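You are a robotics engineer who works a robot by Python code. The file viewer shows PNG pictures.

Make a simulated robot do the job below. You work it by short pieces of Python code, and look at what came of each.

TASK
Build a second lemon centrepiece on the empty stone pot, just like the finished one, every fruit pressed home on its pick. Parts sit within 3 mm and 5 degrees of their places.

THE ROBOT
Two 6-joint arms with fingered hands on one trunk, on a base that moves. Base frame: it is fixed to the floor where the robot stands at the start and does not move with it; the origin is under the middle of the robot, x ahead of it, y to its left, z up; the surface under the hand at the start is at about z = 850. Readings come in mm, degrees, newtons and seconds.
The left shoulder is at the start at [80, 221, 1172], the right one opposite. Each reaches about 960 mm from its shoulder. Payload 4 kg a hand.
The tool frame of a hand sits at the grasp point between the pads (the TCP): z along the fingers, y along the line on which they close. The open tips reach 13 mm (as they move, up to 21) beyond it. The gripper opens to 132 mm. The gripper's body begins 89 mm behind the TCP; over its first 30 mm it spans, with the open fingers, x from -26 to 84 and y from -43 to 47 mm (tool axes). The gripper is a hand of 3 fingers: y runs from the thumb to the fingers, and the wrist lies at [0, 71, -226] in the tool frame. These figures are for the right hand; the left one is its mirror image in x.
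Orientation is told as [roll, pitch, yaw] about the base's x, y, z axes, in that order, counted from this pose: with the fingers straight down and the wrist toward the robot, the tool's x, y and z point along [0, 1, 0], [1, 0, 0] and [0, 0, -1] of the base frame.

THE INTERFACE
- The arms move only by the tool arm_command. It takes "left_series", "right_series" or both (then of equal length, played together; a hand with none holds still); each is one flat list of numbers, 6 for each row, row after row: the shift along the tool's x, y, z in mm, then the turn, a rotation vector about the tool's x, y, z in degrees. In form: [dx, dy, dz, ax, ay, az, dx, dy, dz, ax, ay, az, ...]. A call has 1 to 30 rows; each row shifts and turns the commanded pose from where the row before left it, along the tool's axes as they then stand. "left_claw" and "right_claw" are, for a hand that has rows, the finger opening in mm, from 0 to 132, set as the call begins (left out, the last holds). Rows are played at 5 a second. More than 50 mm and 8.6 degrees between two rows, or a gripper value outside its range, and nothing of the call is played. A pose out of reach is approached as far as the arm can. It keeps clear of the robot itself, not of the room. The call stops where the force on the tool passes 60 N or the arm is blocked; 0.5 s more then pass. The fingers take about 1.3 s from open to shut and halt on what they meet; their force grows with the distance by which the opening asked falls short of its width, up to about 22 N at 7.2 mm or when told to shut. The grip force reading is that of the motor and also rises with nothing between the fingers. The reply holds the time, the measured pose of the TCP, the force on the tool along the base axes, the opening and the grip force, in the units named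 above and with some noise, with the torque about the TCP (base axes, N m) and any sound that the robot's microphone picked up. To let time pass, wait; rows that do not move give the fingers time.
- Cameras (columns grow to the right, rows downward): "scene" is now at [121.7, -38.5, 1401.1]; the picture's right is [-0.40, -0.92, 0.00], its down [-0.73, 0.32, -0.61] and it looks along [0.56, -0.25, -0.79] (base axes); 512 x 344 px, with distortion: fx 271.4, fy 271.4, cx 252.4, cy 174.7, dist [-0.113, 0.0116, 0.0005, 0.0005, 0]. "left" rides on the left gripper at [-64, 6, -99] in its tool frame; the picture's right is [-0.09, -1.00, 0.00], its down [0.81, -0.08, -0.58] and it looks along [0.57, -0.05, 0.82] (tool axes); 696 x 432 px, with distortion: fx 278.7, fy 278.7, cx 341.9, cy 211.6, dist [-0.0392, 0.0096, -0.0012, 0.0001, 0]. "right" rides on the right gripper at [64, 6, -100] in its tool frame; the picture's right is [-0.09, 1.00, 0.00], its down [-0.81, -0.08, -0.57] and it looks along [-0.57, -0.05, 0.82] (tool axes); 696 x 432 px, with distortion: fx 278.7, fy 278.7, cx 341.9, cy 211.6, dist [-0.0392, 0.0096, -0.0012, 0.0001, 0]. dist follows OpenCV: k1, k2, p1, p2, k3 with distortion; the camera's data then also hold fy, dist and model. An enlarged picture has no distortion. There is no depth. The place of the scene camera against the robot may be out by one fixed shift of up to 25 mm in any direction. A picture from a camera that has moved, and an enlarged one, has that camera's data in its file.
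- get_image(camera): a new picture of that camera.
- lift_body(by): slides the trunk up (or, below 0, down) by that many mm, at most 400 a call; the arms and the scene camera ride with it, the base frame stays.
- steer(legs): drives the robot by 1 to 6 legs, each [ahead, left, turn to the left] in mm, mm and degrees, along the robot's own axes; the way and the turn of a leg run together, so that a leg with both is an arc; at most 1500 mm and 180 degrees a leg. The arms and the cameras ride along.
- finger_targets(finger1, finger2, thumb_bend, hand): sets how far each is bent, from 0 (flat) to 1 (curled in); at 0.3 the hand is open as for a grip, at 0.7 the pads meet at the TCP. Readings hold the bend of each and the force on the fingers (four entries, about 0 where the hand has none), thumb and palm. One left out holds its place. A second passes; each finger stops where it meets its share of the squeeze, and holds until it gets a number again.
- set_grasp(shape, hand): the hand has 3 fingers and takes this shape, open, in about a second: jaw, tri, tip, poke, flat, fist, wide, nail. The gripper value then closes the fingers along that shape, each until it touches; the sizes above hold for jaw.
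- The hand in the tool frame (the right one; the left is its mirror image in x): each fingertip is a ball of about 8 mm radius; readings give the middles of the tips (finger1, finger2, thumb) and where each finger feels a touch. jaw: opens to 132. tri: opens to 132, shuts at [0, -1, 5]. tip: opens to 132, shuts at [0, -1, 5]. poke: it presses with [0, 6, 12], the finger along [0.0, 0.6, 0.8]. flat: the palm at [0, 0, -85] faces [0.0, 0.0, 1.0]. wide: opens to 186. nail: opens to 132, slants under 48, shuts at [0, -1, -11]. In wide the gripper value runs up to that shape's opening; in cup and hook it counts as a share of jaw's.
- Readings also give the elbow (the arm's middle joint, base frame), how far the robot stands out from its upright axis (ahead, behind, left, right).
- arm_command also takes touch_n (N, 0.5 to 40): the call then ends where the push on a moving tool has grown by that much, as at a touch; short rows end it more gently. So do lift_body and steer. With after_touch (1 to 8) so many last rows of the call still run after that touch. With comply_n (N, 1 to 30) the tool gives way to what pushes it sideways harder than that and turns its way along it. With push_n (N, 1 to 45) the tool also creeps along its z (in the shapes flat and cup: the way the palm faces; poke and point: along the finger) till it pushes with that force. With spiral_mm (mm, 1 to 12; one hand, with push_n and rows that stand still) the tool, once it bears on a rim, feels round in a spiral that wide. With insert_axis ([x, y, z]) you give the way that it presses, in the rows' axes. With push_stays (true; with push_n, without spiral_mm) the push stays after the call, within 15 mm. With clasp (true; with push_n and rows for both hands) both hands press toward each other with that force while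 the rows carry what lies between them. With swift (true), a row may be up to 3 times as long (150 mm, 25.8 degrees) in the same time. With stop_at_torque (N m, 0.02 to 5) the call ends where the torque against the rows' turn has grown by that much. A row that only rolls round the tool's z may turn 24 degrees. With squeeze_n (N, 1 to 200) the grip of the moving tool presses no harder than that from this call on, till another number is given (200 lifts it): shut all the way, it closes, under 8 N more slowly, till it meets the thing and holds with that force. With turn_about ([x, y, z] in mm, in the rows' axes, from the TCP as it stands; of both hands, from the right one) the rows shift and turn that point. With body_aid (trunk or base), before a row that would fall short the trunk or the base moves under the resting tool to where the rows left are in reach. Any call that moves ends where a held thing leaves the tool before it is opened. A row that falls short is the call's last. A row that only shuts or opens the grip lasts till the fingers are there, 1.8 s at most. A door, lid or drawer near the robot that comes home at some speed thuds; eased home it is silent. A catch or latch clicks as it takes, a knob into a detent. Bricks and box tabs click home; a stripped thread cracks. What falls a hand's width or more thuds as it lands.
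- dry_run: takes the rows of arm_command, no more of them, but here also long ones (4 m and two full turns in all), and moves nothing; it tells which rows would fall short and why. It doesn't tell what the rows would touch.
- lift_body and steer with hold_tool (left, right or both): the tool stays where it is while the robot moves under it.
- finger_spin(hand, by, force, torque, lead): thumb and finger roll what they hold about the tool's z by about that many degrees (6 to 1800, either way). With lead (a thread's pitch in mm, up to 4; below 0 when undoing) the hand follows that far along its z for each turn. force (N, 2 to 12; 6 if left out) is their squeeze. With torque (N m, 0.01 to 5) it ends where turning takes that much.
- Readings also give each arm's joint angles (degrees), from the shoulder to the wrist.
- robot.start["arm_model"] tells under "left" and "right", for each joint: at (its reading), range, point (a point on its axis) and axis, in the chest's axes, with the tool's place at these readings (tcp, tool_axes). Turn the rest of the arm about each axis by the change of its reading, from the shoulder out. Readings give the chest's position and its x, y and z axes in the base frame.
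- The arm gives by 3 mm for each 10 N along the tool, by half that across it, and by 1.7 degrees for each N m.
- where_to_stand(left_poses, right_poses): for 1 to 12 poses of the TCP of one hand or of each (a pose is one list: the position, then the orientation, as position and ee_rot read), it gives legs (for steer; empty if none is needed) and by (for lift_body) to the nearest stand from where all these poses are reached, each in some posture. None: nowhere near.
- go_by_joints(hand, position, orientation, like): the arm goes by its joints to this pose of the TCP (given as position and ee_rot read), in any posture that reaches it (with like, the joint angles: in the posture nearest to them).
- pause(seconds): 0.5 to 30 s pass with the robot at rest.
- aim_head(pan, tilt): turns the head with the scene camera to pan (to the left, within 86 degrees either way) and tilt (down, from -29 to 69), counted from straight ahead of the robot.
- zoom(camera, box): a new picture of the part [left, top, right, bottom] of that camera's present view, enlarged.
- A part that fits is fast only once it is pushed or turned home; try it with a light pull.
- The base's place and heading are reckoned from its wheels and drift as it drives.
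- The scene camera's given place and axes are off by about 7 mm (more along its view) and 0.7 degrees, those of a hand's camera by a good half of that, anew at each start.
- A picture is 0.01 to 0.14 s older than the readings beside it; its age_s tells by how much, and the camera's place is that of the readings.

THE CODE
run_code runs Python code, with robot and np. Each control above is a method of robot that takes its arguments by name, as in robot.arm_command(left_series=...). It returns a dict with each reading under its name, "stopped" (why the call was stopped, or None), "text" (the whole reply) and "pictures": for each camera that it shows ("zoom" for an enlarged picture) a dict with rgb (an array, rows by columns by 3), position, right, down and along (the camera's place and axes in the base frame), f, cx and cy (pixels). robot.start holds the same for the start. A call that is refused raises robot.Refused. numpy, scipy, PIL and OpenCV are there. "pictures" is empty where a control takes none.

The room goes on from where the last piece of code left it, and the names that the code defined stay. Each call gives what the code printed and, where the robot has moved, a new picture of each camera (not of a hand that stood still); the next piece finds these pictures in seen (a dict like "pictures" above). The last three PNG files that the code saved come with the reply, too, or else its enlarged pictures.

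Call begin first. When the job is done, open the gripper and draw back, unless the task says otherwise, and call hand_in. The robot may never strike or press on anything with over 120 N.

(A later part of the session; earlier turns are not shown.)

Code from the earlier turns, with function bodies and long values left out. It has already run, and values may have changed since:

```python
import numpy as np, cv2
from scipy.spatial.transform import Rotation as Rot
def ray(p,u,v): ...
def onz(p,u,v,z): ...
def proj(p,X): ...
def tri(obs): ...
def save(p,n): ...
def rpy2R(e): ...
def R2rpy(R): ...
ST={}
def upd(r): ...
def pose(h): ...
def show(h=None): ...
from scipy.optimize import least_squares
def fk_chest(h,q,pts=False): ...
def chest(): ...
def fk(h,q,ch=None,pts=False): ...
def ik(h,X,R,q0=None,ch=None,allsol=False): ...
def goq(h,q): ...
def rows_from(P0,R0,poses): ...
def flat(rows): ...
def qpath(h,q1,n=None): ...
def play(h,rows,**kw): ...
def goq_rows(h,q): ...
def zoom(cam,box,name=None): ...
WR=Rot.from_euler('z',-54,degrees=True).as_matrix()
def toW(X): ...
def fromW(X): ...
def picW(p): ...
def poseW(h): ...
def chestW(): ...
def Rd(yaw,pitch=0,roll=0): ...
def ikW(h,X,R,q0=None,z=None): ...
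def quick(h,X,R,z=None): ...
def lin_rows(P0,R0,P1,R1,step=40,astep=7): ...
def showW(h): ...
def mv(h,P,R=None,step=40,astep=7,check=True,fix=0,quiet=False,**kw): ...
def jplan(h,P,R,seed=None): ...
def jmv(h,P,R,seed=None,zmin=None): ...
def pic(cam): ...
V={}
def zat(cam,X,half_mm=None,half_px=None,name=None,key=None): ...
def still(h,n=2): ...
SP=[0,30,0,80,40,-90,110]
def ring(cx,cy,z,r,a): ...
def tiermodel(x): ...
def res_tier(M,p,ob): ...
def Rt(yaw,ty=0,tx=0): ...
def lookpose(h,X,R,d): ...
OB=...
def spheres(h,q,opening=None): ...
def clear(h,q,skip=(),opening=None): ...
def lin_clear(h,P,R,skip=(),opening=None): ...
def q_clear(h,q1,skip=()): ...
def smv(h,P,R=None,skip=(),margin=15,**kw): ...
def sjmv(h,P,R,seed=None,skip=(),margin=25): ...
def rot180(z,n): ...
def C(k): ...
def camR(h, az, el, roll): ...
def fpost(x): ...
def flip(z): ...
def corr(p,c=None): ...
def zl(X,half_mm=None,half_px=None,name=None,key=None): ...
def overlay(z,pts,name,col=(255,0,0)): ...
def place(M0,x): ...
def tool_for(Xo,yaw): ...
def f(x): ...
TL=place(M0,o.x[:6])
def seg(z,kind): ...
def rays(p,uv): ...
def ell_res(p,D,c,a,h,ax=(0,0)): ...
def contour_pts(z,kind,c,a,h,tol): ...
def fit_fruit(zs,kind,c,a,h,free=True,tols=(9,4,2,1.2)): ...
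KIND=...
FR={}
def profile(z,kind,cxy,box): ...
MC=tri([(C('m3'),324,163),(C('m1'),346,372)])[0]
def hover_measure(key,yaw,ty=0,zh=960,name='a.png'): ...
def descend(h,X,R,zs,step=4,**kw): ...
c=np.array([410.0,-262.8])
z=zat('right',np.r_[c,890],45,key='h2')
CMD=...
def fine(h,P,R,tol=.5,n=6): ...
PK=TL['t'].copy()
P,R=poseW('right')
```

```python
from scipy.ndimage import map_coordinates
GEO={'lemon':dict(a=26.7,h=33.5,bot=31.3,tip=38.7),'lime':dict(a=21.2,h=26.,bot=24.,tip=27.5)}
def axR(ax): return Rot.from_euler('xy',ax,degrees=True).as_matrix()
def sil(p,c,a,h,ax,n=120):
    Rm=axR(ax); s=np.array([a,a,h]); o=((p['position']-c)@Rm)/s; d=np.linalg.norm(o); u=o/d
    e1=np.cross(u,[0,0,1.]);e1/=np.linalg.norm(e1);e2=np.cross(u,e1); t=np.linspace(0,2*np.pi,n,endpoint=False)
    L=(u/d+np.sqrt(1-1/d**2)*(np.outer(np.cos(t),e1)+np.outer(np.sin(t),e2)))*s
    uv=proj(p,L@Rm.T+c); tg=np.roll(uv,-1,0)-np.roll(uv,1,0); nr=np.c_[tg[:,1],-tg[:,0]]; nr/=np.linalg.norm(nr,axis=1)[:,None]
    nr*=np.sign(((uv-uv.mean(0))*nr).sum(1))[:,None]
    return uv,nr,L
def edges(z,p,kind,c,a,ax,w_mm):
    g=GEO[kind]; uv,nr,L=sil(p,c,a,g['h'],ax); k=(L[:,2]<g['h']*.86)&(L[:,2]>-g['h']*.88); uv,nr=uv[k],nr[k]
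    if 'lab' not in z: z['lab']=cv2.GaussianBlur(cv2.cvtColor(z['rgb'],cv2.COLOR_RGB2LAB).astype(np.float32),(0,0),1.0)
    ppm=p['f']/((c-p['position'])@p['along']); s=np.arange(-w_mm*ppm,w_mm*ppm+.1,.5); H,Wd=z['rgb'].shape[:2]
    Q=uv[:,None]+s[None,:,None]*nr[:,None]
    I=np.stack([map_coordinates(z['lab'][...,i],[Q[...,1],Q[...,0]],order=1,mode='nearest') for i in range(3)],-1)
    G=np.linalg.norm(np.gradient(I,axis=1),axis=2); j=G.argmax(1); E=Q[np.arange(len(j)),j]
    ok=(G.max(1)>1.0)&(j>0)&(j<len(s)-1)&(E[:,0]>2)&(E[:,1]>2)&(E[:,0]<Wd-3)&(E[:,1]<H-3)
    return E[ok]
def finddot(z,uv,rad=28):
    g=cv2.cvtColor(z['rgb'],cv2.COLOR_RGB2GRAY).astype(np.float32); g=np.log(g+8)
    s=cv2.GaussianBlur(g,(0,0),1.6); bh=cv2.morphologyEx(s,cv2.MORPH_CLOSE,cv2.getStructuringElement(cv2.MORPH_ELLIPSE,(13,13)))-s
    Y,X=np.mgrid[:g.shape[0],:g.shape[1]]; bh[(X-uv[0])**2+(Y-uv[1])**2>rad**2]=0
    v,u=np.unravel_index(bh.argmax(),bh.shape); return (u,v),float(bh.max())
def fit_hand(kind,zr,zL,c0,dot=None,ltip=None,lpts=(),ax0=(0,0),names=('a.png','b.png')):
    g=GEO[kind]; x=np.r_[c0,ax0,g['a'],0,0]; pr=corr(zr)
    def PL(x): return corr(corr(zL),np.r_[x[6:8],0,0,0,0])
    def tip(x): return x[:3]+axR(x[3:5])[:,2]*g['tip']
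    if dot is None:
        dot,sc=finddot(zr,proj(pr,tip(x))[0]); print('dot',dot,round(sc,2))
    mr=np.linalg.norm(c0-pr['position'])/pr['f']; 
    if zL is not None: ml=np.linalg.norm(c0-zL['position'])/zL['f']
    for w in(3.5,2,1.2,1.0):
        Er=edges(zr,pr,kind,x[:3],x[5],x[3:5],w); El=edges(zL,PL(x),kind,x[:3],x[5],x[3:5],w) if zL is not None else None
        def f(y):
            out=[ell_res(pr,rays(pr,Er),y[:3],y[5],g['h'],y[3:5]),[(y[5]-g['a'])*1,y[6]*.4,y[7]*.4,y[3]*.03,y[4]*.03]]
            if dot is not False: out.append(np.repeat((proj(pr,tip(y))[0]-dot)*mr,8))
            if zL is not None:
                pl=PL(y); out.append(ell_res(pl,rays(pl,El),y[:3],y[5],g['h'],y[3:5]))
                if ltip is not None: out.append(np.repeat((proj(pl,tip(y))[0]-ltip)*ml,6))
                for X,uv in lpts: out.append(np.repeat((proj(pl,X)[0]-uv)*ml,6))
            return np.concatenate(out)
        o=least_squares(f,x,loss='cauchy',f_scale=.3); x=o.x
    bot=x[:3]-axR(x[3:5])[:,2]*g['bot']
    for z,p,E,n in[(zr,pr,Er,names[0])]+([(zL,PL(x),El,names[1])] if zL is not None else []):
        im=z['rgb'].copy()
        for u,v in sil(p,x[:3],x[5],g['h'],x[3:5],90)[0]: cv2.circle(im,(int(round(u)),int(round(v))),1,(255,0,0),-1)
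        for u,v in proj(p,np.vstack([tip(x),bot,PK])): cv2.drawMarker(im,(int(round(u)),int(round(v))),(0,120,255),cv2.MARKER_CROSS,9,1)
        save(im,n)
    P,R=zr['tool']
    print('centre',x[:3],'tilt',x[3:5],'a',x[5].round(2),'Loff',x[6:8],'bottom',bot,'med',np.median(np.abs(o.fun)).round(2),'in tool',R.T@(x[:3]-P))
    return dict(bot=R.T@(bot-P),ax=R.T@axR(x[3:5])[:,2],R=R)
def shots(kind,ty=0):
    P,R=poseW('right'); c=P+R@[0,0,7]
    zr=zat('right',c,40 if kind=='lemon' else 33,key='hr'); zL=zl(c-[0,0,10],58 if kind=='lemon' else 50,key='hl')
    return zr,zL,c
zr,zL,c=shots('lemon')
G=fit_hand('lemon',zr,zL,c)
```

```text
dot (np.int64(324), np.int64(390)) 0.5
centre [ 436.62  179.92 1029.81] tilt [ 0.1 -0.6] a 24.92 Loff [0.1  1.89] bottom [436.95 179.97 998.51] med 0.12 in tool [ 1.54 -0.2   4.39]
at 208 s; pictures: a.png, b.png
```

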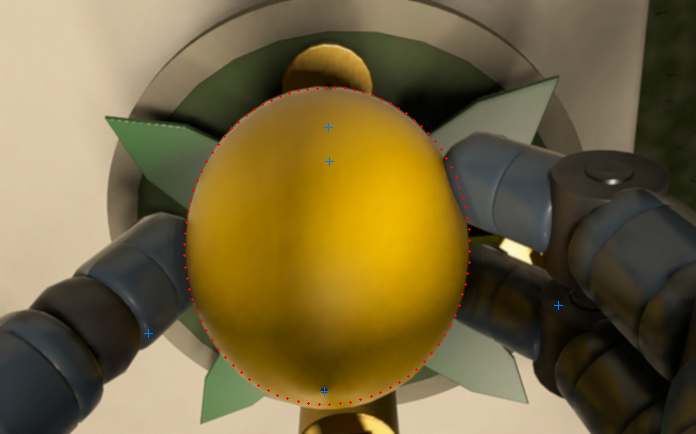

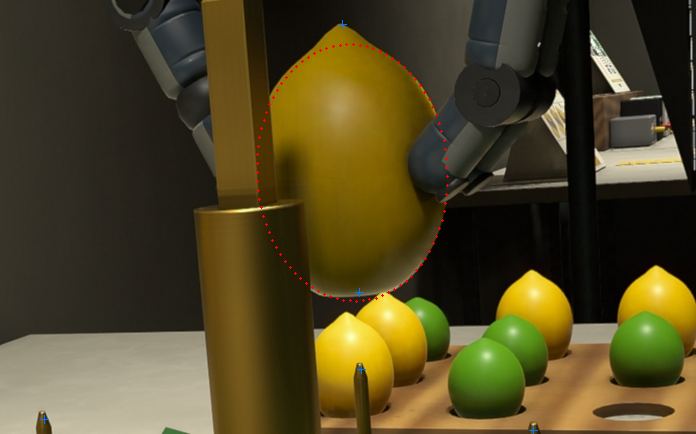

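```python
def profile_edges(z,p,cxy,zs,r0,w=4):
    if 'lab' not in z: z['lab']=cv2.GaussianBlur(cv2.cvtColor(z['rgb'],cv2.COLOR_RGB2LAB).astype(np.float32),(0,0),1.0)
    d=np.r_[np.array(cxy)-p['position'][:2],0];d/=np.linalg.norm(d);e=np.array([d[1],-d[0],0]);out=[]
    for zz,rr in zip(zs,r0):
        row=[]
        for sg in(-1,1):
            s=np.arange(max(0,rr-w),rr+w,.1); Q=proj(p,np.r_[cxy,zz]+sg*s[:,None]*e)
            I=np.stack([map_coordinates(z['lab'][...,i],[Q[:,1],Q[:,0]],order=1,mode='nearest') for i in range(3)],-1)
            row.append(s[np.linalg.norm(np.gradient(I,axis=0),axis=1).argmax()])
        out.append(row)
    return np.array(out)
dep=np.arange(2,71,3.); r0=26*np.sqrt(np.clip(1-((dep-39)/34)**2,.01,1))
o_,d_=ray(corr(zL),342,23); t=((np.array([436.6,180.5])-o_[:2])@d_[:2])/(d_[:2]@d_[:2]); tipz=(o_+d_*t)[2]; print('tip',o_+d_*t, 'tool z',zr['tool'][0])
A=profile_edges(zL,corr(zL),[436.6,180.5],tipz-dep,r0)
B=profile_edges(V['m5'],C('m5'),MC[:2],1178.6-dep,r0)
for d,a,b in zip(dep,A,B): print(d,a,b,b.mean().round(2))
o_,d_=ray(corr(zL),361,362); t=((PK[3,:2]-o_[:2])@d_[:2])/(d_[:2]@d_[:2]); print('pick',o_+d_*t,PK[3])
```

```text
tip [ 436.06  180.34 1066.78] tool z [ 436.54  181.47 1034.2 ]
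2.0 [3.8 3.4] [5.4 3.1] 4.25
5.0 [6.4 6.5] [6.5 6.5] 6.5
8.0 [11.08 10.48] [13.58 11.18] 12.38
11.0 [14.95 14.15] [17.45 14.85] 16.15
14.0 [17.82 17.02] [20.32 17.62] 18.97
17.0 [19.72 19.32] [22.42 19.72] 21.07
20.0 [19.96 20.96] [23.96 21.46] 22.71
23.0 [19.94 22.34] [25.14 22.74] 23.94
26.0 [20.02 22.62] [26.32 23.82] 25.07
29.0 [24.65 23.15] [27.15 24.55] 25.85
32.0 [24.64 27.44] [27.64 25.04] 26.34
35.0 [24.72 24.92] [28.12 25.52] 26.82
38.0 [24.89 24.19] [28.29 25.69] 26.99
41.0 [24.85 29.65] [28.25 25.55] 26.9
44.0 [24.92 28.22] [27.82 25.22] 26.52
47.0 [26.47 25.67] [27.37 24.77] 26.07
50.0 [28.1 23.7] [26.6 24. ] 25.3
53.0 [26.99 22.69] [25.59 23.19] 24.39
56.0 [25.92 21.52] [24.42 22.02] 23.22
59.0 [24.93 20.03] [22.93 20.13] 21.53
62.0 [22.75 18.15] [20.85 18.35] 19.6
65.0 [13.05 15.85] [18.15 15.55] 16.85
68.0 [13.27 12.57] [14.57 10.87] 12.72
pick [437.7  180.79 977.59] [437.78 180.82 977.54]
at 208 s; pictures: none, as the robot has not moved
```

```python
z=zl([495,-350,890],half_px=36,key='bl',name='a.png'); p=corr(z)
for k in[(0,2),(1,2),(2,0),(2,1)]:
    A=profile_edges(z,p,FR[k][:2],[905,900,895,890,885,880],[19.5,22,24,25,25.7,26],w=3)
    print(k,A.mean(1),A[:,0])
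dep=np.arange(20,57,6.); r0=26*np.sqrt(np.clip(1-((dep-39)/34)**2,.01,1))
for cxy in([672.05,303.45],[707,383.5]):
    A=profile_edges(V['m4'],C('m4'),cxy,1020.1-dep,r0,w=4); print(cxy,A.mean(1),A[:,0])
p=corr(V['m1']); print(p['position'])
for cxy in([672.05,303.45],[753,269],[707,383.5]):
    A=profile_edges(V['m1'],p,cxy,1020.1-dep,r0,w=4); print(cxy,A.mean(1),A[:,0])
A=profile_edges(V['m1'],p,MC[:2],1178.6-dep[-3:],r0[-3:],w=4); print('top',A.mean(1),A[:,0])
for k in FR:
    if KIND[k]=='lemon':
        x=np.r_[FR[k][:2],25.5]; z=V['f2']; p=corr(z)
        for w in(3,1.5):
            E=edges(z,p,'lemon',np.r_[x[:2],881.],x[2],(0,0),w)
            x=least_squares(lambda y: ell_res(p,rays(p,E),np.r_[y[:2],881.],y[2],33.5),x,loss='cauchy',f_scale=.3).x
        print(k,x)
```

```text
(0, 2) [19.8  22.6  24.6  25.85 26.65 26.65] [20.3 23.  24.8 26.1 26.9 27.3]
(1, 2) [19.85 22.8  24.8  26.1  27.65 26.6 ] [20.2 23.  25.  26.4 28.6 27.3]
(2, 0) [20.35 21.85 23.   23.95 25.2  25.2 ] [20.7 20.6 21.  22.  23.8 23.7]
(2, 1) [20.25 22.9  23.05 26.65 27.45 27.9 ] [20.4 22.5 21.  27.1 28.  28.9]
[672.05, 303.45] [22.26 24.42 26.34 26.69 26.22 24.75 22.47] [22.46 24.62 27.34 27.69 27.32 25.8  23.52]
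[707, 383.5] [23.26 23.27 25.29 27.14 27.27 27.2  23.62] [22.76 26.52 26.54 27.09 27.52 28.5  23.62]
[ 326.73  -41.2  1001.39]
[672.05, 303.45] [22.21 25.12 26.14 26.49 26.27 25.55 23.82] [19.26 22.82 23.44 23.89 24.22 23.3  21.22]
[753, 269] [19.91 22.32 24.09 24.34 24.02 25.15 22.67] [18.16 20.32 21.84 21.99 21.72 25.7  22.82]
[707, 383.5] [20.96 26.77 27.09 25.19 28.72 25.9  22.17] [24.36 27.12 27.94 28.39 28.62 27.7  25.82]
top [26.57 26.05 24.17] [27.52 26.6  25.02]
(0, 0) [ 410.26 -264.48   26.77]
(0, 2) [ 407.38 -433.14   26.35]
(1, 2) [ 492.22 -434.19   26.59]
(2, 0) [ 578.98 -266.78   26.76]
(2, 1) [ 577.9  -351.21   26.74]
at 208 s; pictures: a.png
```

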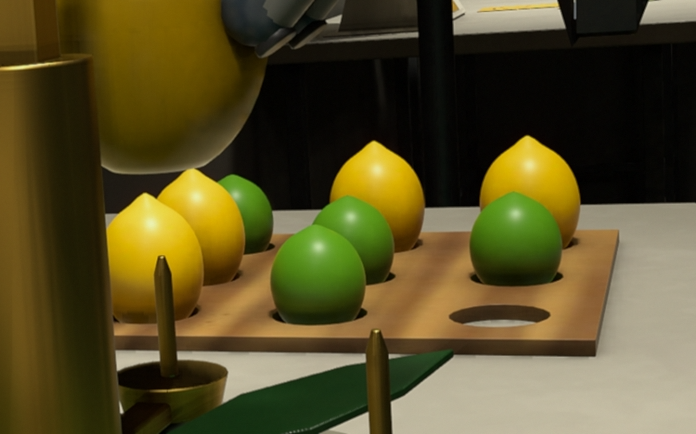

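```python
def FW(h='right'):
    return np.array(ST.get(h+'_mean force',ST[h+'_contact_force']))@WR
def press_steps(X,R,z0,z1,dz=3,fmax=20,gain=.6):
    z=poseW('right')[0][2]
    for i in range(40):
        P0,R0=poseW('right')
        e=np.r_[(np.array(X[:2])-P0[:2])*gain,-dz]
        rv=Rot.from_matrix(R0.T@R).as_rotvec(degrees=True)*gain
        r=play('right',[np.r_[R0.T@e,rv],np.zeros(6),np.zeros(6)])
        P0,R0=poseW('right'); F=FW()
        print(P0,F,np.array(ST['right_ft_torque'])@WR,ST['right_opening'],ST['right_finger forces'],r['stopped'] or '',ST.get('sound','') if 'sound' in r else '')
        if r['stopped'] or F[2]>fmax or P0[2]<z1: break
    return r
X=PK[3,:2]+[0,.4]; R=Rd(175.6)
mv('right',[*X,1022],R,step=3); fine('right',[*X,1019],R,tol=.6)
zl([*X,982],half_px=36,name='a.png')
r=press_steps(X,R,1019,1008,dz=2,fmax=8)
zl([*X,982],half_px=36,name='b.png')
```

```text
right W [ 439.49  180.43 1021.5 ] [ -0.1  -0.4 175.6] F [-0.63  0.33 -0.9 ] open 42.2 grip 20.1 J [ -54.   19.   89.  -33.  -85. -126.] chz 1521.0 stop None
right W [ 438.54  182.36 1018.1 ] [  0.1   0.  175.7] F [-0.18  0.26 -1.  ] open 42.2 grip 20.0 J [ -55.   19.   88.  -34.  -85. -125.] chz 1521.0 stop None
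[ 436.69  180.49 1016.5 ] [ 0.3   0.15 -0.47] [-0.01 -0.03 -0.01] 42.3 [8.8, 9.0, 0.1, 0.0, 18.1, 0.0]  
[ 437.23  181.58 1014.7 ] [ 0.17 -0.35 -1.28] [0.01 0.01 0.  ] 42.3 [8.8, 8.9, 0.1, 0.1, 18.1, 0.1]  
[ 437.31  181.52 1013.6 ] [ 0.1  -0.16 -0.82] [ 0.02 -0.   -0.03] 42.3 [8.8, 9.0, 0.0, 0.0, 18.1, 0.0]  
[ 437.29  179.44 1011.7 ] [ 0.05  0.3  -0.18] [ 0.   -0.01  0.01] 42.3 [8.6, 9.0, 0.0, 0.0, 18.5, 0.0]  
[ 437.73  181.59 1008.9 ] [ 0.32  0.53 -0.74] [-0.   -0.02 -0.02] 42.3 [8.7, 9.0, 0.1, 0.0, 18.4, 0.0]  
[ 438.18  181.01 1008.  ] [ 0.02  0.03 -0.61] [ 0.03 -0.02  0.  ] 42.3 [8.7, 9.1, 0.1, 0.1, 18.1, 0.0]  
[ 438.01  178.91 1005.6 ] [ 0.37 -0.08 -1.02] [-0.   -0.04 -0.01] 42.3 [9.3, 8.8, 0.1, 0.1, 18.4, 0.0]
at 218 s; pictures: scene, right, a.png, b.png
```

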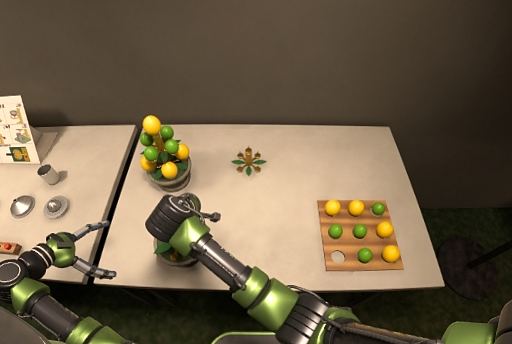

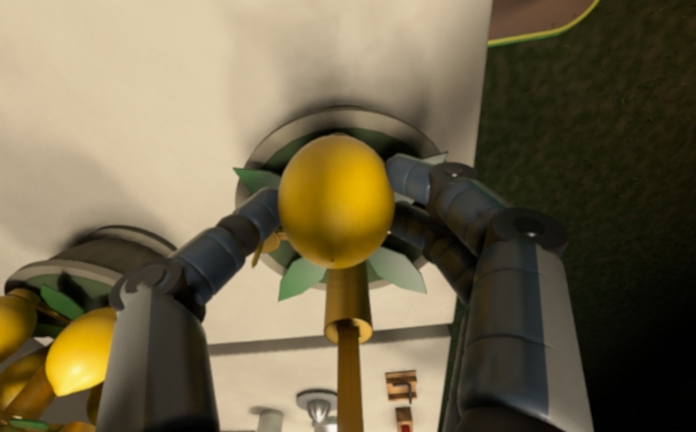

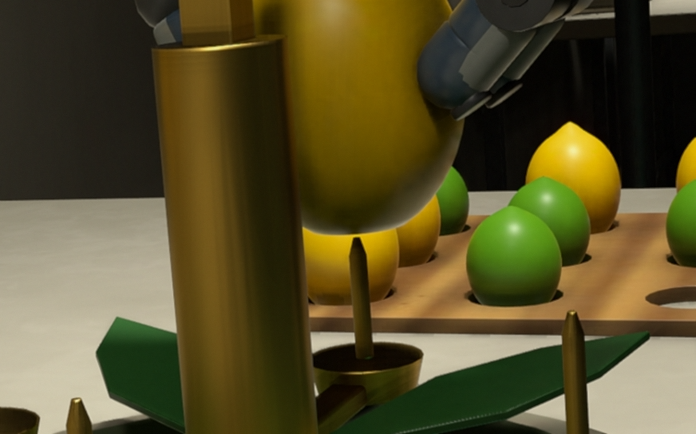

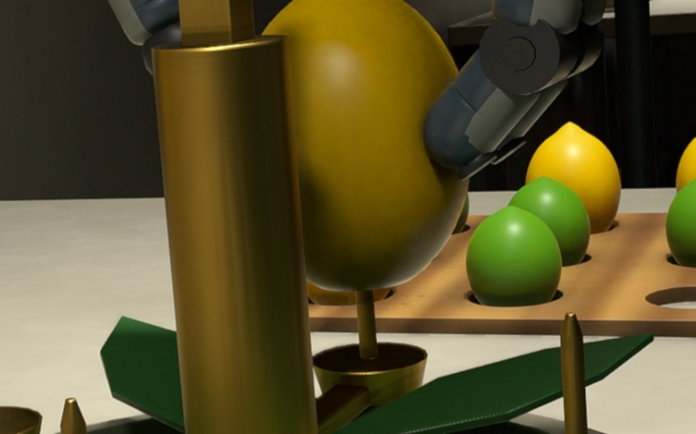

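```python
r=press_steps(X,R,1005,985,dz=2,fmax=14,gain=.3)
zl([*X,975],half_px=36,name='b.png')
print(r['text'][-600:])
```

```text
[ 437.97  181.91 1004.1 ] [ 0.21 -0.03 -1.46] [-0.01 -0.04  0.02] 42.3 [9.4, 8.7, 0.1, 0.0, 18.3, 0.1]  
[ 438.47  181.92 1002.  ] [-0.05 -0.74 -1.07] [ 0.01  0.01 -0.01] 42.3 [9.6, 8.7, 0.1, 0.0, 18.2, 0.1]  
[437.45 180.68 998.3 ] [ 0.38  0.02 -1.35] [ 0.01 -0.04  0.02] 42.5 [9.8, 9.8, 0.0, 0.1, 20.0, 0.0]  
[438.   181.27 997.4 ] [-0.11  0.13 -0.84] [ 0.01 -0.06 -0.01] 42.5 [10.2, 9.9, 0.0, 0.1, 19.6, 0.0]  
[437.01 180.26 995.4 ] [-0.49 -0.3  -0.54] [-0.01  0.03 -0.01] 42.5 [10.3, 9.9, 0.0, 0.0, 19.6, 0.1]  
[437.52 181.12 992.1 ] [ 0.46 -0.88 -0.47] [-0.01 -0.02  0.  ] 42.5 [10.3, 9.7, 0.1, 0.0, 19.8, 0.0]  
[437.95 181.55 990.  ] [-0.19 -0.59 -0.23] [-0.01 -0.01  0.02] 42.5 [10.6, 9.7, 0.0, 0.1, 19.6, 0.0]  
[437.26 180.08 990.4 ] [-0.63 -0.74 -0.1 ] [-0.    0.03  0.06] 42.5 [10.8, 10.0, 0.0, 0.0, 19.5, 0.0]  
[436.9  182.31 987.9 ] [-0.32 -2.16  1.04] [ 0.02 -0.    0.02] 42.5 [11.2, 9.8, 0.1, 0.0, 20.0, 0.0]  
[438.01 182.13 987.5 ] [-0.69 -2.85  5.73] [-0.01  0.04  0.05] 42.8 [11.9, 10.6, 0.0, 0.0, 20.8, 0.2]  
[438.37 182.12 987.2 ] [-1.15 -3.71  9.65] [0.   0.   0.06] 43.3 [12.2, 10.9, 0.0, 0.0, 21.8, 0.1]  
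[438.39 181.98 987.  ] [-0.44 -2.52 12.6 ] [-0.02  0.05  0.07] 43.1 [11.9, 10.9, 0.1, 0.0, 22.5, 0.1]  
[439.81 181.56 985.8 ] [-0.37 -2.57 16.36] [-0.01  0.03  0.11] 43.6 [12.6, 11.3, 0.1, 0.0, 23.4, 0.1]  
s: [[12.7, 28.8, 5.1], [-12.4, 29.2, 3.1], [0.3, -30.0, 2.8]]
right_touch: [[8.6, 24.5, 5.7], [-8.5, 24.9, 5.5], [-0.2, -23.2, 4.2]]
right_joint angles: [-54.2, 18.4, 0.0, 84.0, -33.4, -80.3, -122.5]
right_elbow: [262.0, 21.8, 1177.1]
right joints allow a turn about the tool's z of: [60.0, -40.0]
trunk travel left (down, up): [-773.0, 67.0]
robot x, y, heading: [241.6, 212.6, -54.0]
stands out: [511.0, 290.0, 600.0, 320.0]
chest position: [246.0, 217.0, 1519.6]
chest axes: [[0.5849, -0.8111, -0.0001], [0.8111, 0.5849, -0.0006], [0.0005, 0.0002, 1.0]]
head pan, tilt: [0.1, 55.1]
stops so far: 3
at 228 s; pictures: scene, right, b.png
```

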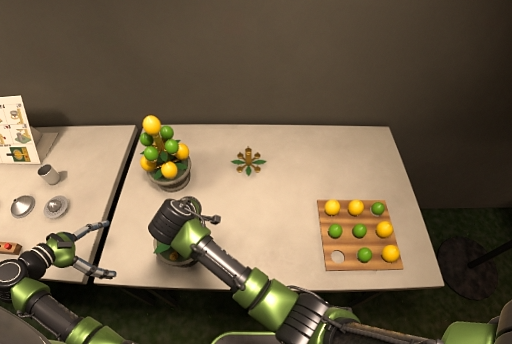

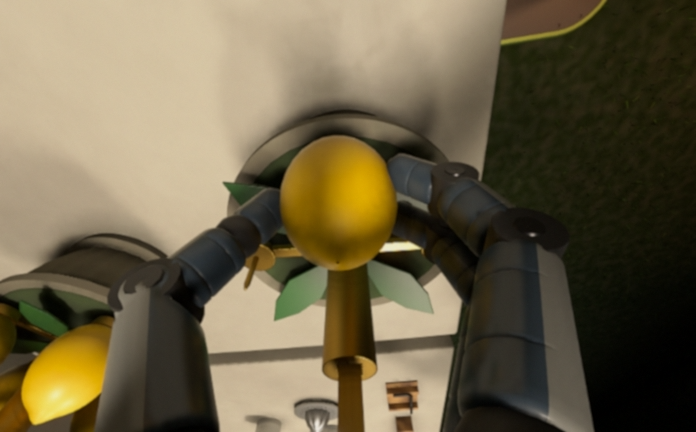

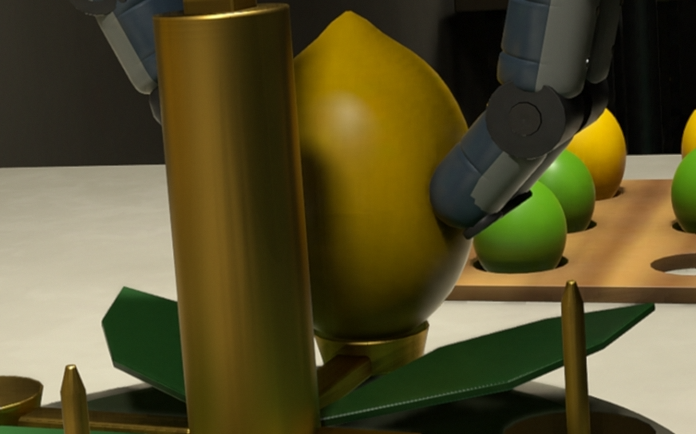

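```python
print([k for k in r.keys() if k not in robot.start])
def tipz(z,cxy,uv):
    o_,d_=ray(corr(z),*uv); t=((np.array(cxy[:2])-o_[:2])@d_[:2])/(d_[:2]@d_[:2]); return o_+d_*t
for i in range(8):
    r=play('right',[[0,0,-1.5,0,0,0],np.zeros(6),np.zeros(6)])
    print(poseW('right')[0],FW(),ST['right_opening'])
    if FW()[2]<-3.5 or poseW('right')[0][2]>991: break
zl([*X,975],half_px=36,name='b.png',key='chk')
```

```text
['left_mean force', 'right_mean force', 'right_touch', "right joints allow a turn about the tool's z of", 'stops so far']
[439.87 181.64 985.9 ] [-0.73 -4.14 14.62] 43.6
[439.87 181.64 986.  ] [-0.31 -4.31 11.94] 43.6
[439.73 181.62 986.2 ] [ 0.02 -3.51  8.59] 43.3
[438.81 180.68 987.  ] [ 0.1  -3.03  6.11] 43.3
[438.67 180.66 987.2 ] [-0.17 -2.12  2.5 ] 43.2
[438.59 180.72 987.5 ] [-0.16 -0.49  0.2 ] 43.2
[437.79 180.81 988.8 ] [-0.29  0.23 -2.36] 43.2
[439.18 181.03 992.3 ] [-0.25 -0.28 -3.14] 42.9
at 234 s; pictures: scene, right, b.png
```

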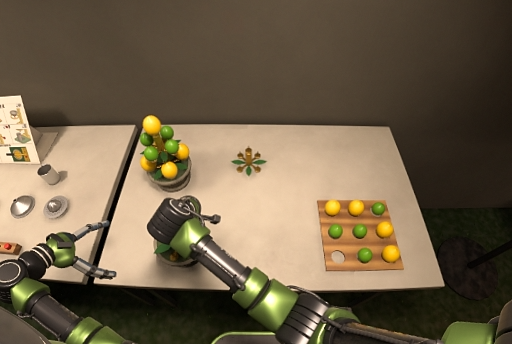

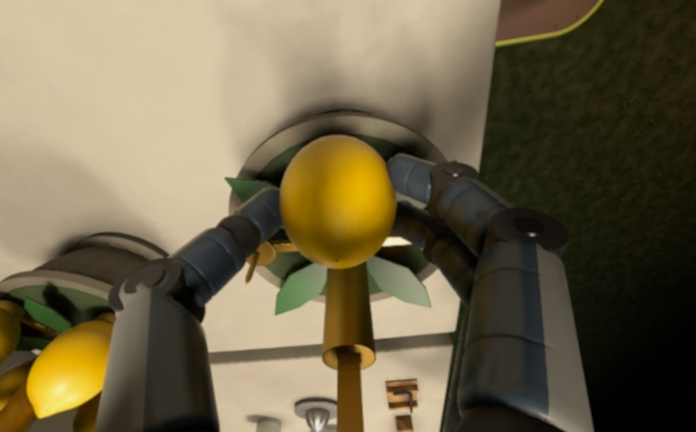

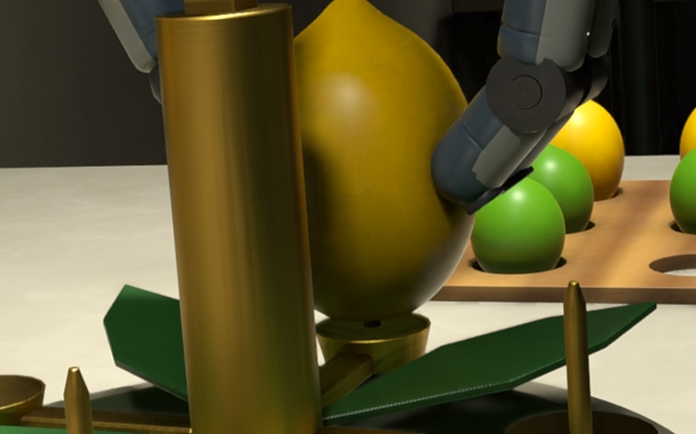

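```python
print('tip at 16 N',tipz(V['chk'],PK[3],(349,11)),'disc',tipz(V['chk'],PK[3],(373,327)))
r=press_steps(X,R,1005,975,dz=1.5,fmax=24,gain=.0)
z=zl([*X,982],half_px=38,name='b.png',key='chk')
print(r['text'][:200], [k for k in r.keys() if k not in robot.start])
```

```text
tip at 16 N [ 436.21  180.35 1019.46] disc [435.97 180.28 950.15]
[439.87 181.64 988.9 ] [-0.21  0.08 -1.11] [ 0.01  0.02 -0.01] 42.9 [9.4, 9.3, 0.0, 0.1, 17.7, 0.1]  
[439.19 180.53 989.3 ] [ 0.14  0.   -0.88] [ 0.02 -0.02 -0.01] 42.9 [9.5, 9.4, 0.0, 0.1, 17.8, 0.0]  
[439.23 180.75 989.  ] [ 0.01 -0.23  2.48] [ 0.01 -0.01  0.01] 42.9 [9.9, 9.7, 0.1, 0.0, 18.2, 0.0]  
[439.06 180.87 988.9 ] [-0.38 -1.06  5.63] [-0.03 -0.05  0.02] 42.9 [9.8, 9.3, 0.0, 0.0, 19.0, 0.1]  
[437.93 180.83 988.2 ] [ 0.45 -2.34  6.88] [-0.01 -0.02  0.01] 42.9 [10.0, 9.4, 0.0, 0.0, 19.5, 0.0]  
[437.8  181.17 987.8 ] [ 0.39 -2.09  9.06] [-0.   -0.02  0.  ] 42.9 [10.5, 9.7, 0.0, 0.0, 20.3, 0.0]  
[438.62 181.44 987.3 ] [-0.87 -1.58 13.22] [-0.01  0.01  0.01] 42.9 [11.2, 10.5, 0.0, 0.0, 20.6, 0.1]  
[438.62 181.44 987.2 ] [-1.   -2.14 15.17] [-0.02 -0.01  0.03] 43.0 [11.6, 10.8, 0.1, 0.0, 21.6, 0.0]  
[438.98 181.43 987.  ] [-1.66 -2.42 17.62] [0.   0.04 0.02] 43.4 [12.6, 11.6, 0.0, 0.1, 22.6, 0.1]  
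[439.49 181.79 985.9 ] [-0.73 -3.51 19.38] [-0.02  0.14  0.05] 45.0 [13.3, 11.5, 0.0, 0.1, 23.2, 0.0]  
[439.49 181.79 985.8 ] [-0.87 -2.72 21.67] [-0.03  0.1   0.05] 45.1 [13.5, 11.6, 0.1, 0.0, 23.9, 0.0]  
[439.21 181.75 985.5 ] [-0.22 -3.98 24.64] [-0.02  0.1   0.03] 45.4 [13.6, 11.7, 0.0, 0.1, 25.2, 0.1]  
clock: 242.4
left_position: [799.7, 157.1, 1023.8]
left_ee_rot: [45.0, 8.8, 143.6]
left_contact_force: [0.2, 0.2, -0.3]
left_mean force: [0.17, -0.16, -0.02]
left_ft_torque: [-0.02, -0.03, -0.02]
left ['left_mean force', 'right_mean force', 'right_touch', "right joints allow a turn about the tool's z of", 'stops so far']
at 242 s; pictures: scene, right, b.png
```

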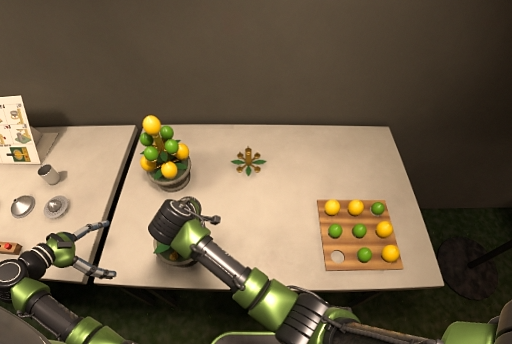

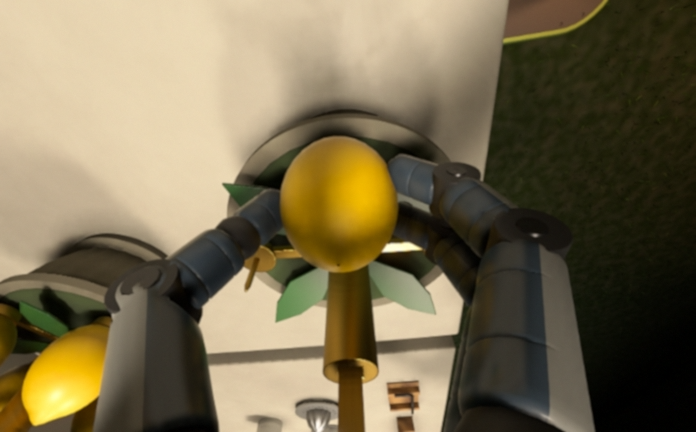

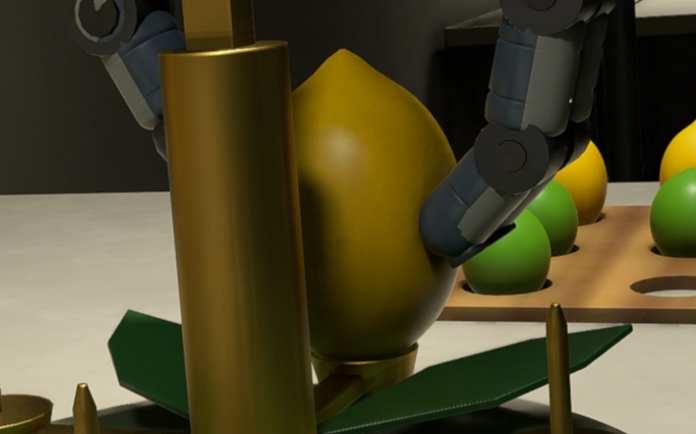

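```python
print('tip at 25 N',tipz(V['chk'],PK[3],(343,48)))
play('right',[[0,0,-3,0,0,0]]*3+[np.zeros(6)]*2); print(poseW('right')[0],FW())
for i in range(12):
    r=play('right',[[0,0,-1.0,0,0,0],np.zeros(6),np.zeros(6),np.zeros(6)])
    print(poseW('right')[0],FW(),ST['right_opening'])
    if FW()[2]<-6 or poseW('right')[0][2]>993: break
zl([*X,982],half_px=38,name='b.png',key='chk')
```

```text
tip at 25 N [ 437.69  180.79 1020.42]
[439.13 181.81 986.2 ] [-0.15 -2.01 10.89]
[438.91 181.84 986.3 ] [ 0.49 -1.53  7.7 ] 45.2
[438.91 181.84 986.3 ] [ 0.63 -2.02  7.39] 45.2
[438.93 180.84 986.  ] [ 1.02 -1.64  5.44] 45.5
[437.43 180.32 986.5 ] [0.89 0.12 2.55] 45.4
[437.37 180.24 986.8 ] [0.14 0.84 0.67] 45.4
[437.86 181.25 988.2 ] [ 0.11  0.02 -0.91] 45.1
[437.84 181.39 988.2 ] [-0.06  0.01 -1.1 ] 45.1
[437.81 181.53 989.2 ] [ 0.09  0.09 -0.97] 45.1
[437.68 181.01 989.5 ] [-0.18  0.07 -0.75] 45.1
[437.88 181.11 994.  ] [ 0.28  0.11 -0.3 ] 45.1
at 253 s; pictures: scene, right, b.png
```

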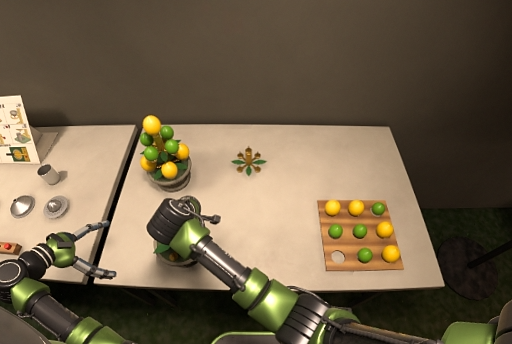

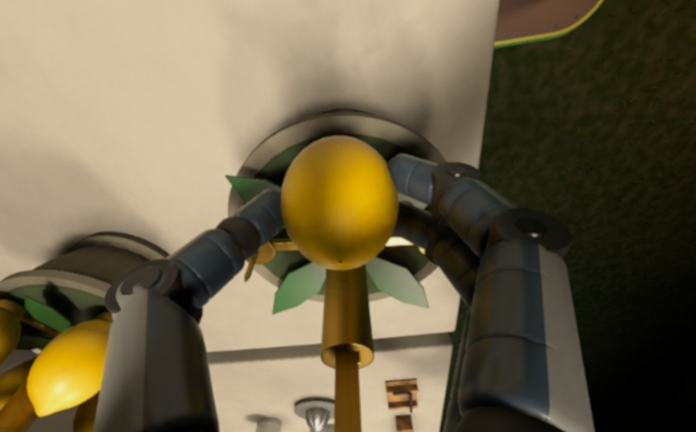

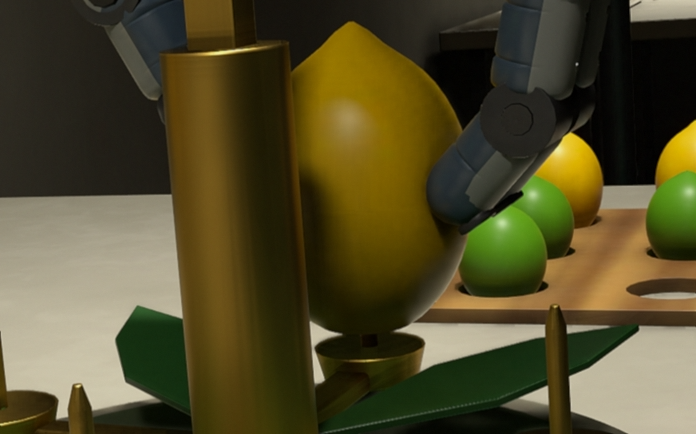

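```python
def release(op,zup):
    # unload, open, go straight up
    for i in range(12):
        if FW()[2]<4.5: break
        P0,R0=poseW('right'); d=min(3,max(1,(FW()[2]-3)*.3))
        play('right',[np.r_[R0.T@[0,0,d],0,0,0],np.zeros(6),np.zeros(6)])
    print('unloaded',poseW('right')[0],FW())
    play('right',np.zeros((5,6)),right_claw=op,squeeze_n=200)
    P0,R0=poseW('right'); mv('right',[P0[0],P0[1],P0[2]+30],R0,step=6,quiet=True); mv('right',[P0[0],P0[1],zup],R0,step=20)
r=press_steps(X,R,1005,975,dz=2,fmax=14,gain=.2)
release(70,1090)
z=zl([*X,985],half_px=40,name='b.png',key='chk')
overlay(z,[[*PK[3,:2],1019.8],*PK],'b.png')
```

```text
[437.62 180.06 991.5 ] [-0.13 -0.01 -0.66] [-0.02  0.02 -0.02] 45.1 [9.8, 9.4, 0.0, 0.0, 18.0, 0.0]  
[437.3  182.52 989.2 ] [-0.15  0.13 -0.94] [-0.05 -0.   -0.01] 45.1 [9.8, 9.4, 0.0, 0.0, 18.0, 0.1]  
[436.64 181.27 987.6 ] [-0.5   0.31  1.53] [0.01 0.04 0.  ] 44.5 [9.9, 10.2, 0.0, 0.1, 18.4, 0.0]  
[436.84 181.37 987.3 ] [-0.91 -0.06  6.28] [-0.    0.11  0.02] 44.5 [11.0, 10.4, 0.1, 0.1, 18.9, 0.1]  
[437.04 181.48 987.1 ] [-1.19 -1.1   9.8 ] [0.   0.17 0.06] 44.5 [11.6, 10.6, 0.0, 0.0, 19.3, 0.1]  
[438.88 181.12 987.3 ] [-1.6  -1.71 13.79] [-0.    0.14  0.07] 44.6 [12.4, 11.1, 0.0, 0.0, 19.9, 0.0]  
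[438.94 181.2  987.  ] [-1.99 -2.7  17.45] [-0.01  0.16  0.1 ] 44.6 [13.3, 11.5, 0.0, 0.0, 21.5, 0.1]  
unloaded [438.38 181.12 987.8 ] [ 0.96 -0.97  4.47]
right W [ 439.51  180.29 1088.2 ] [  0.    0.2 175.6] F [ 0.08 -0.06 -0.6 ] open 69.4 grip 0.0 J [ -54.   22.   96.  -34.  -94. -131.] chz 1519.8 stop None
at 265 s; pictures: scene, right, b.png
```

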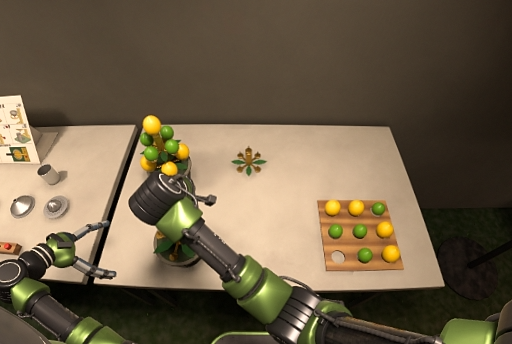

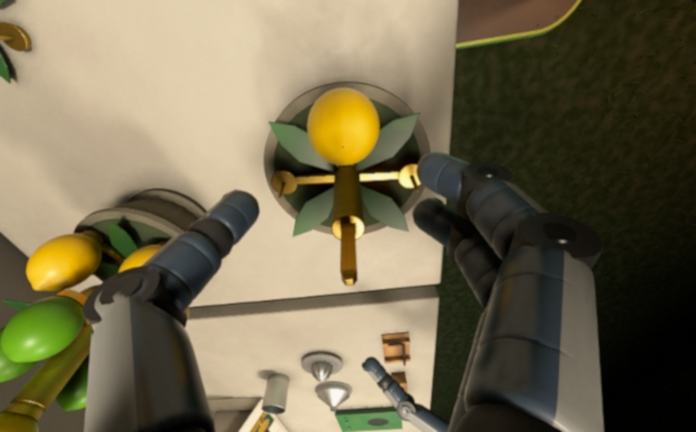

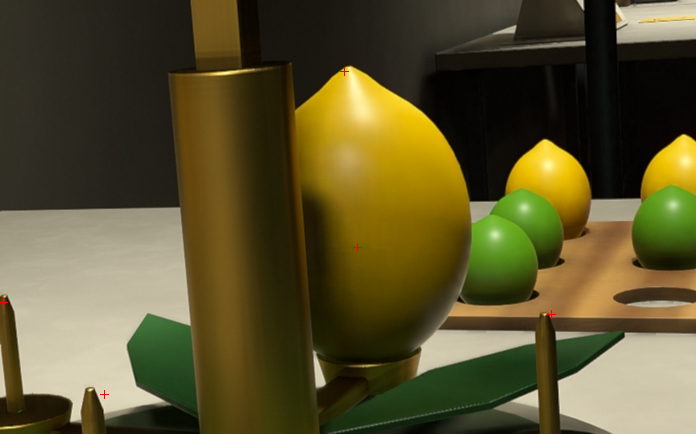

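```python
OB['placed']=[(PK[3,0],PK[3,1],27,850,1021)]
def rmfruit(key):
    global FRleft
    FRleft=[k for k in FRleft if k!=key]
    OB['fruit']=[(FR[k][0],FR[k][1],27 if KIND[k]=='lemon' else 21.5,850,921 if KIND[k]=='lemon' else 903) for k in FRleft]
FRleft=list(FR); rmfruit((0,0))
smv('right',[450,120,1120],Rd(175))
smv('right',[500,-200,1100],Rd(150))
sjmv('right',[540,-265,1050],Rd(225),SP)
def hover_measure(key,yaw,ty=0,zh=965,name='a.png'):
    c=FR[key][:3]; kind=KIND[key]; g=GEO[kind]
    smv('right',[c[0],c[1],zh],Rt(yaw,ty),right_claw=74 if kind=='lemon' else 64,margin=10,squeeze_n=200); still('right',3)
    z=zat('right',c,48,key='h'); p=corr(z)
    zc=850+g['bot']; x=np.r_[c[:2],g['a']]
    for w in(5,2.5,1.2):
        E=edges(z,p,kind,np.r_[x[:2],zc],x[2],(0,0),w)
        o=least_squares(lambda y: np.r_[ell_res(p,rays(p,E),np.r_[y[:2],zc],y[2],g['h']),y[2]-g['a']],x,loss='cauchy',f_scale=.3); x=o.x
    im=z['rgb'].copy()
    for u,v in sil(p,np.r_[x[:2],zc],x[2],g['h'],(0,0),90)[0]: cv2.circle(im,(int(round(u)),int(round(v))),1,(255,0,0),-1)
    zz=dict(z);zz['rgb']=im; overlay(zz,[[x[0],x[1],zc+g['tip']]],name,(0,120,255))
    print('fruit at',x,'resid',np.median(np.abs(o.fun)).round(2),'n',len(E),'prev',c)
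    return x[:2]
c=hover_measure((2,0),225)
```

```text
right W [ 446.12  120.49 1120.7 ] [  0.1  -0.3 174.8] F [-0.93 -0.93  0.  ] open 69.4 grip 0.1 J [ -49.   19.  107.  -32.  -99. -138.] chz 1519.8 stop None
right W [ 501.6  -196.33 1102.3 ] [ -0.4   0.2 150.2] F [-0.72  0.03  0.2 ] open 69.4 grip 0.1 J [  -9.    5.  122.  -24.  -93. -150.] chz 1519.0 stop None
right W [ 540.49 -264.26 1049.2 ] [  -0.2    0.1 -134.8] F [ 0.6  -0.19 -0.3 ] open 69.4 grip 0.1 J [ 13.  10. 107.  34. -92. 130.] chz 1520.5 stop None
right W [ 581.92 -266.8   965.3 ] [   0.1   -0.3 -134.9] F [ 0.25 -0.68 -0.4 ] open 72.7 grip 0.2 J [ 12.  13.  88.  33. -79. 122.] chz 1520.5 stop None
fruit at [ 579.31 -266.76   26.55] resid 0.06 n 120 prev [ 580.34 -265.3   879.56]
at 282 s; pictures: scene, right, a.png
```

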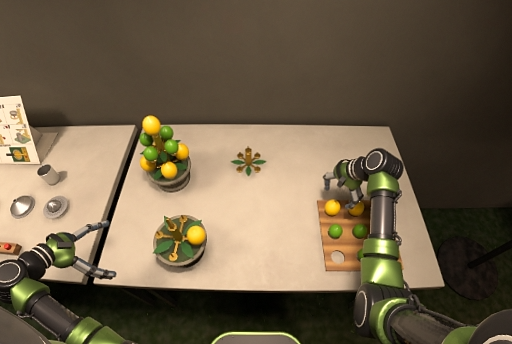

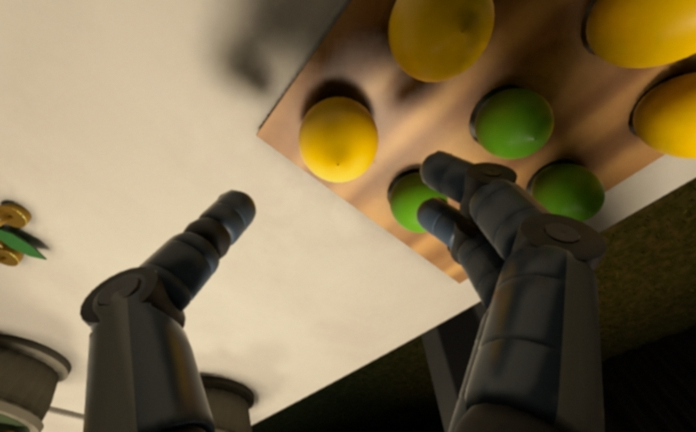

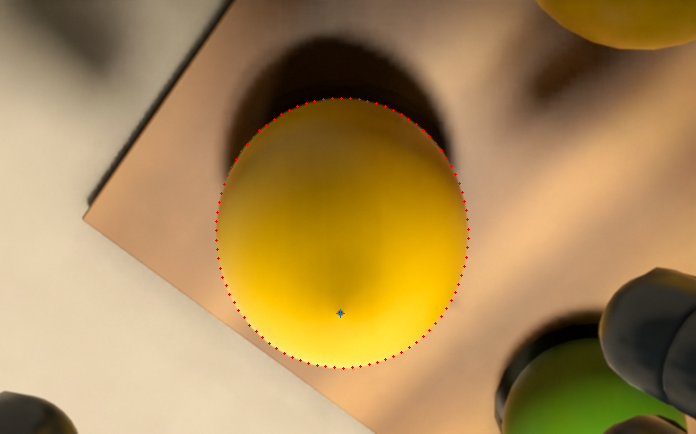

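```python
def grasp(key,c,yaw,ty=0,sq=16):
    kind=KIND[key]; g=GEO[kind]; R=Rt(yaw,ty)
    T=np.r_[c,850+g['bot']+2.5]-R@[0,0.3,5]
    r=descend('right',T,R,[930,T[2]+14,T[2]+6,T[2]],step=5,touch_n=4)
    if r['stopped']: raise RuntimeError(r['stopped'])
    fine('right',T,R,tol=1.0,n=3)
    play('right',np.zeros((7,6)),right_claw=0,squeeze_n=6)
    play('right',np.zeros((3,6)),right_claw=0,squeeze_n=sq)
    showW('right'); print(ST['right_finger forces'],ST.get('right_touch'))
    if ST['right_opening']<30: raise RuntimeError('missed')
    P,R=poseW('right'); rmfruit(key)
    mv('right',P+[0,0,25],R,step=6,quiet=True,check=False); mv('right',P+[0,0,100],R,step=20,check=False)
def sil2(p,c,s,Rm,n=120):
    o=((p['position']-c)@Rm)/s; d=np.linalg.norm(o); u=o/d
    e1=np.cross(u,[0,0,1.]);e1/=np.linalg.norm(e1);e2=np.cross(u,e1); t=np.linspace(0,2*np.pi,n,endpoint=False)
    L=(u/d+np.sqrt(1-1/d**2)*(np.outer(np.cos(t),e1)+np.outer(np.sin(t),e2)))*s
    uv=proj(p,L@Rm.T+c); tg=np.roll(uv,-1,0)-np.roll(uv,1,0); nr=np.c_[tg[:,1],-tg[:,0]]; nr/=np.linalg.norm(nr,axis=1)[:,None]
    nr*=np.sign(((uv-uv.mean(0))*nr).sum(1))[:,None]
    return uv,nr,L
def edges2(z,p,c,s,Rm,w_mm,lo=-.88,hi=.8):
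    uv,nr,L=sil2(p,c,s,Rm); k=(L[:,2]<s[2]*hi)&(L[:,2]>s[2]*lo); uv,nr=uv[k],nr[k]
    if 'lab' not in z: z['lab']=cv2.GaussianBlur(cv2.cvtColor(z['rgb'],cv2.COLOR_RGB2LAB).astype(np.float32),(0,0),1.0)
    ppm=p['f']/((c-p['position'])@p['along']); t=np.arange(-w_mm*ppm,w_mm*ppm+.1,.5); H,Wd=z['rgb'].shape[:2]
    Q=uv[:,None]+t[None,:,None]*nr[:,None]
    I=np.stack([map_coordinates(z['lab'][...,i],[Q[...,1],Q[...,0]],order=1,mode='nearest') for i in range(3)],-1)
    G=np.linalg.norm(np.gradient(I,axis=1),axis=2); j=G.argmax(1); E=Q[np.arange(len(j)),j]
    ok=(G.max(1)>1.0)&(j>0)&(j<len(t)-1)&(E[:,0]>2)&(E[:,1]>2)&(E[:,0]<Wd-3)&(E[:,1]<H-3)
    return E[ok]
def res2(p,E,c,s,Rm):
    o=((p['position']-c)@Rm)/s; d=(rays(p,E)@Rm)/s; d/=np.linalg.norm(d,axis=1)[:,None]
    return (np.linalg.norm(np.cross(o,d),axis=1)-1)*s[0]
def fit_hand(kind,zr,zL,c0,dot=None,marks=None,ax0=(0,0)):
    g=GEO[kind]; P,R=zr['tool']; yaw=np.arctan2(R[1,1],R[0,1]); Rz=Rot.from_euler('z',yaw).as_matrix()  # first axis = closing line
    x=np.r_[c0,ax0,g['a']-1.2,g['a'],0,0]; pr=corr(zr)
    PL=lambda x: corr(corr(zL),np.r_[x[7:9],0,0,0,0])
    tip=lambda x: x[:3]+axR(x[3:5])[:,2]*g['tip']
    sh=lambda x:(x[:3],np.array([x[5],x[6],g['h']]),axR(x[3:5])@Rz)
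    if dot is None:
        dot,sc=finddot(zr,proj(pr,tip(x))[0]); print('dot',[int(a) for a in dot],round(sc,2))
    mr=np.linalg.norm(c0-pr['position'])/pr['f']
    for w in(3.,2,1.2,1.0):
        Er=edges2(zr,pr,*sh(x),w); El=edges2(zL,PL(x),*sh(x),w)
        def f(y):
            out=[res2(pr,Er,*sh(y)),res2(PL(y),El,*sh(y)),np.repeat([(y[5]-g['a']+1.2)*.3,(y[6]-g['a'])*.5,y[7]*.3,y[8]*.3],4),y[3:5]*.03]
            if dot is not False: out.append(np.repeat((proj(pr,tip(y))[0]-dot)*mr,8))
            return np.concatenate(out)
        o=least_squares(f,x,loss='cauchy',f_scale=.3); x=o.x
    bot=x[:3]-axR(x[3:5])[:,2]*g['bot']
    for z,p,n in[(zr,pr,'a.png'),(zL,PL(x),'b.png')]:
        im=z['rgb'].copy()
        for u,v in sil2(p,*sh(x),90)[0]: cv2.circle(im,(int(round(u)),int(round(v))),1,(255,0,0),-1)
        for u,v in proj(p,np.vstack([tip(x),bot,PK])): cv2.drawMarker(im,(int(round(u)),int(round(v))),(0,120,255),cv2.MARKER_CROSS,9,1)
        save(im,n)
    print('centre',x[:3],'tilt',x[3:5],'a',x[5:7],'Loff',x[7:9],'bottom',bot,'med',np.median(np.abs(o.fun)).round(2),'in tool',R.T@(x[:3]-P))
    return dict(bot=R.T@(bot-P),ax=R.T@axR(x[3:5])[:,2],R=R)
def shots(kind):
    P,R=poseW('right'); c=P+R@[0,0,5]-[0,0,2.5]
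    zr=zat('right',c,40 if kind=='lemon' else 33,key='hr'); zL=zl(c-[0,0,12],60 if kind=='lemon' else 50,key='hl')
    return zr,zL,c
grasp((2,0),c,225)
smv('right',[540,-150,1080],Rd(245))
smv('right',[PK[0,0],PK[0,1]-60,1100],Rd(265.6))
smv('right',[PK[0,0],PK[0,1],1090],Rd(265.6),margin=8)
smv('right',[PK[0,0],PK[0,1],1030],Rd(265.6),skip=('low',),margin=4,step=10); still('right')
zr,zL,c=shots('lemon'); G=fit_hand('lemon',zr,zL,c)
z=zl([442.6,242,975],50,key='tl'); overlay(z,PK,'c.png')
```

```text
right W [ 579.47 -266.25  889.7 ] [  -0.1    0.  -135.2] F [-0.38  1.01 -0.9 ] open 72.7 grip 0.0 J [ 12.  13.  75.  36. -68. 115.] chz 1520.5 stop None
right W [ 579.47 -266.25  889.7 ] [  -0.1    0.  -135.2] F [-0.38  1.01 -0.9 ] open 72.7 grip 0.0 J [ 12.  13.  75.  36. -68. 115.] chz 1520.5 stop None
right W [ 579.33 -266.28  889.3 ] [  -0.2   -0.1 -135.2] F [ 0.35 -0.37  0.3 ] open 43.9 grip 16.4 J [ 12.  13.  75.  36. -68. 115.] chz 1520.5 stop None
[6.7, 7.0, 0.0, 0.1, 14.0, 0.0] [[9.3, 25.6, 5.0], [-9.8, 24.9, 5.2], [0.3, -23.2, 4.2]]
right W [ 578.2  -268.17  992.7 ] [  -0.1   -0.1 -135.2] F [-0.22  0.04 -1.1 ] open 43.3 grip 16.1 J [ 12.  13.  93.  33. -83. 125.] chz 1520.5 stop None
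right W [ 539.56 -144.93 1078.5 ] [   0.2    0.  -115.2] F [-0.29  0.46  0.6 ] open 43.3 grip 16.0 J [ -1.  13. 108.  36. -98. 128.] chz 1519.8 stop None
right W [ 502.37  175.79 1098.8 ] [ -0.5   0.  -94.4] F [-0.46 -0.29 -0.1 ] open 43.5 grip 16.3 J [-38.  27.  90.  29. -88. 139.] chz 1521.8 stop None
right W [ 503.45  236.31 1091.4 ] [  0.1  -0.1 -94. ] F [ 0.15  0.88 -0.9 ] open 43.5 grip 15.8 J [-42.  33.  79.  26. -82. 140.] chz 1521.8 stop None
right W [ 505.71  236.02 1026.2 ] [  0.   -0.2 -94.5] F [ 0.36 -0.01 -1.  ] open 43.5 grip 15.8 J [-42.  31.  72.  27. -73. 136.] chz 1521.8 stop None
dot [339, 379] 0.62
centre [ 503.85  233.61 1018.53] tilt [ 0.42 -0.22] a [25.34 26.87] Loff [ 0.13 -0.88] bottom [503.97 233.84 987.23] med 0.06 in tool [-0.22  1.88  9.48]
at 302 s; pictures: scene, right, a.png, b.png, c.png
```

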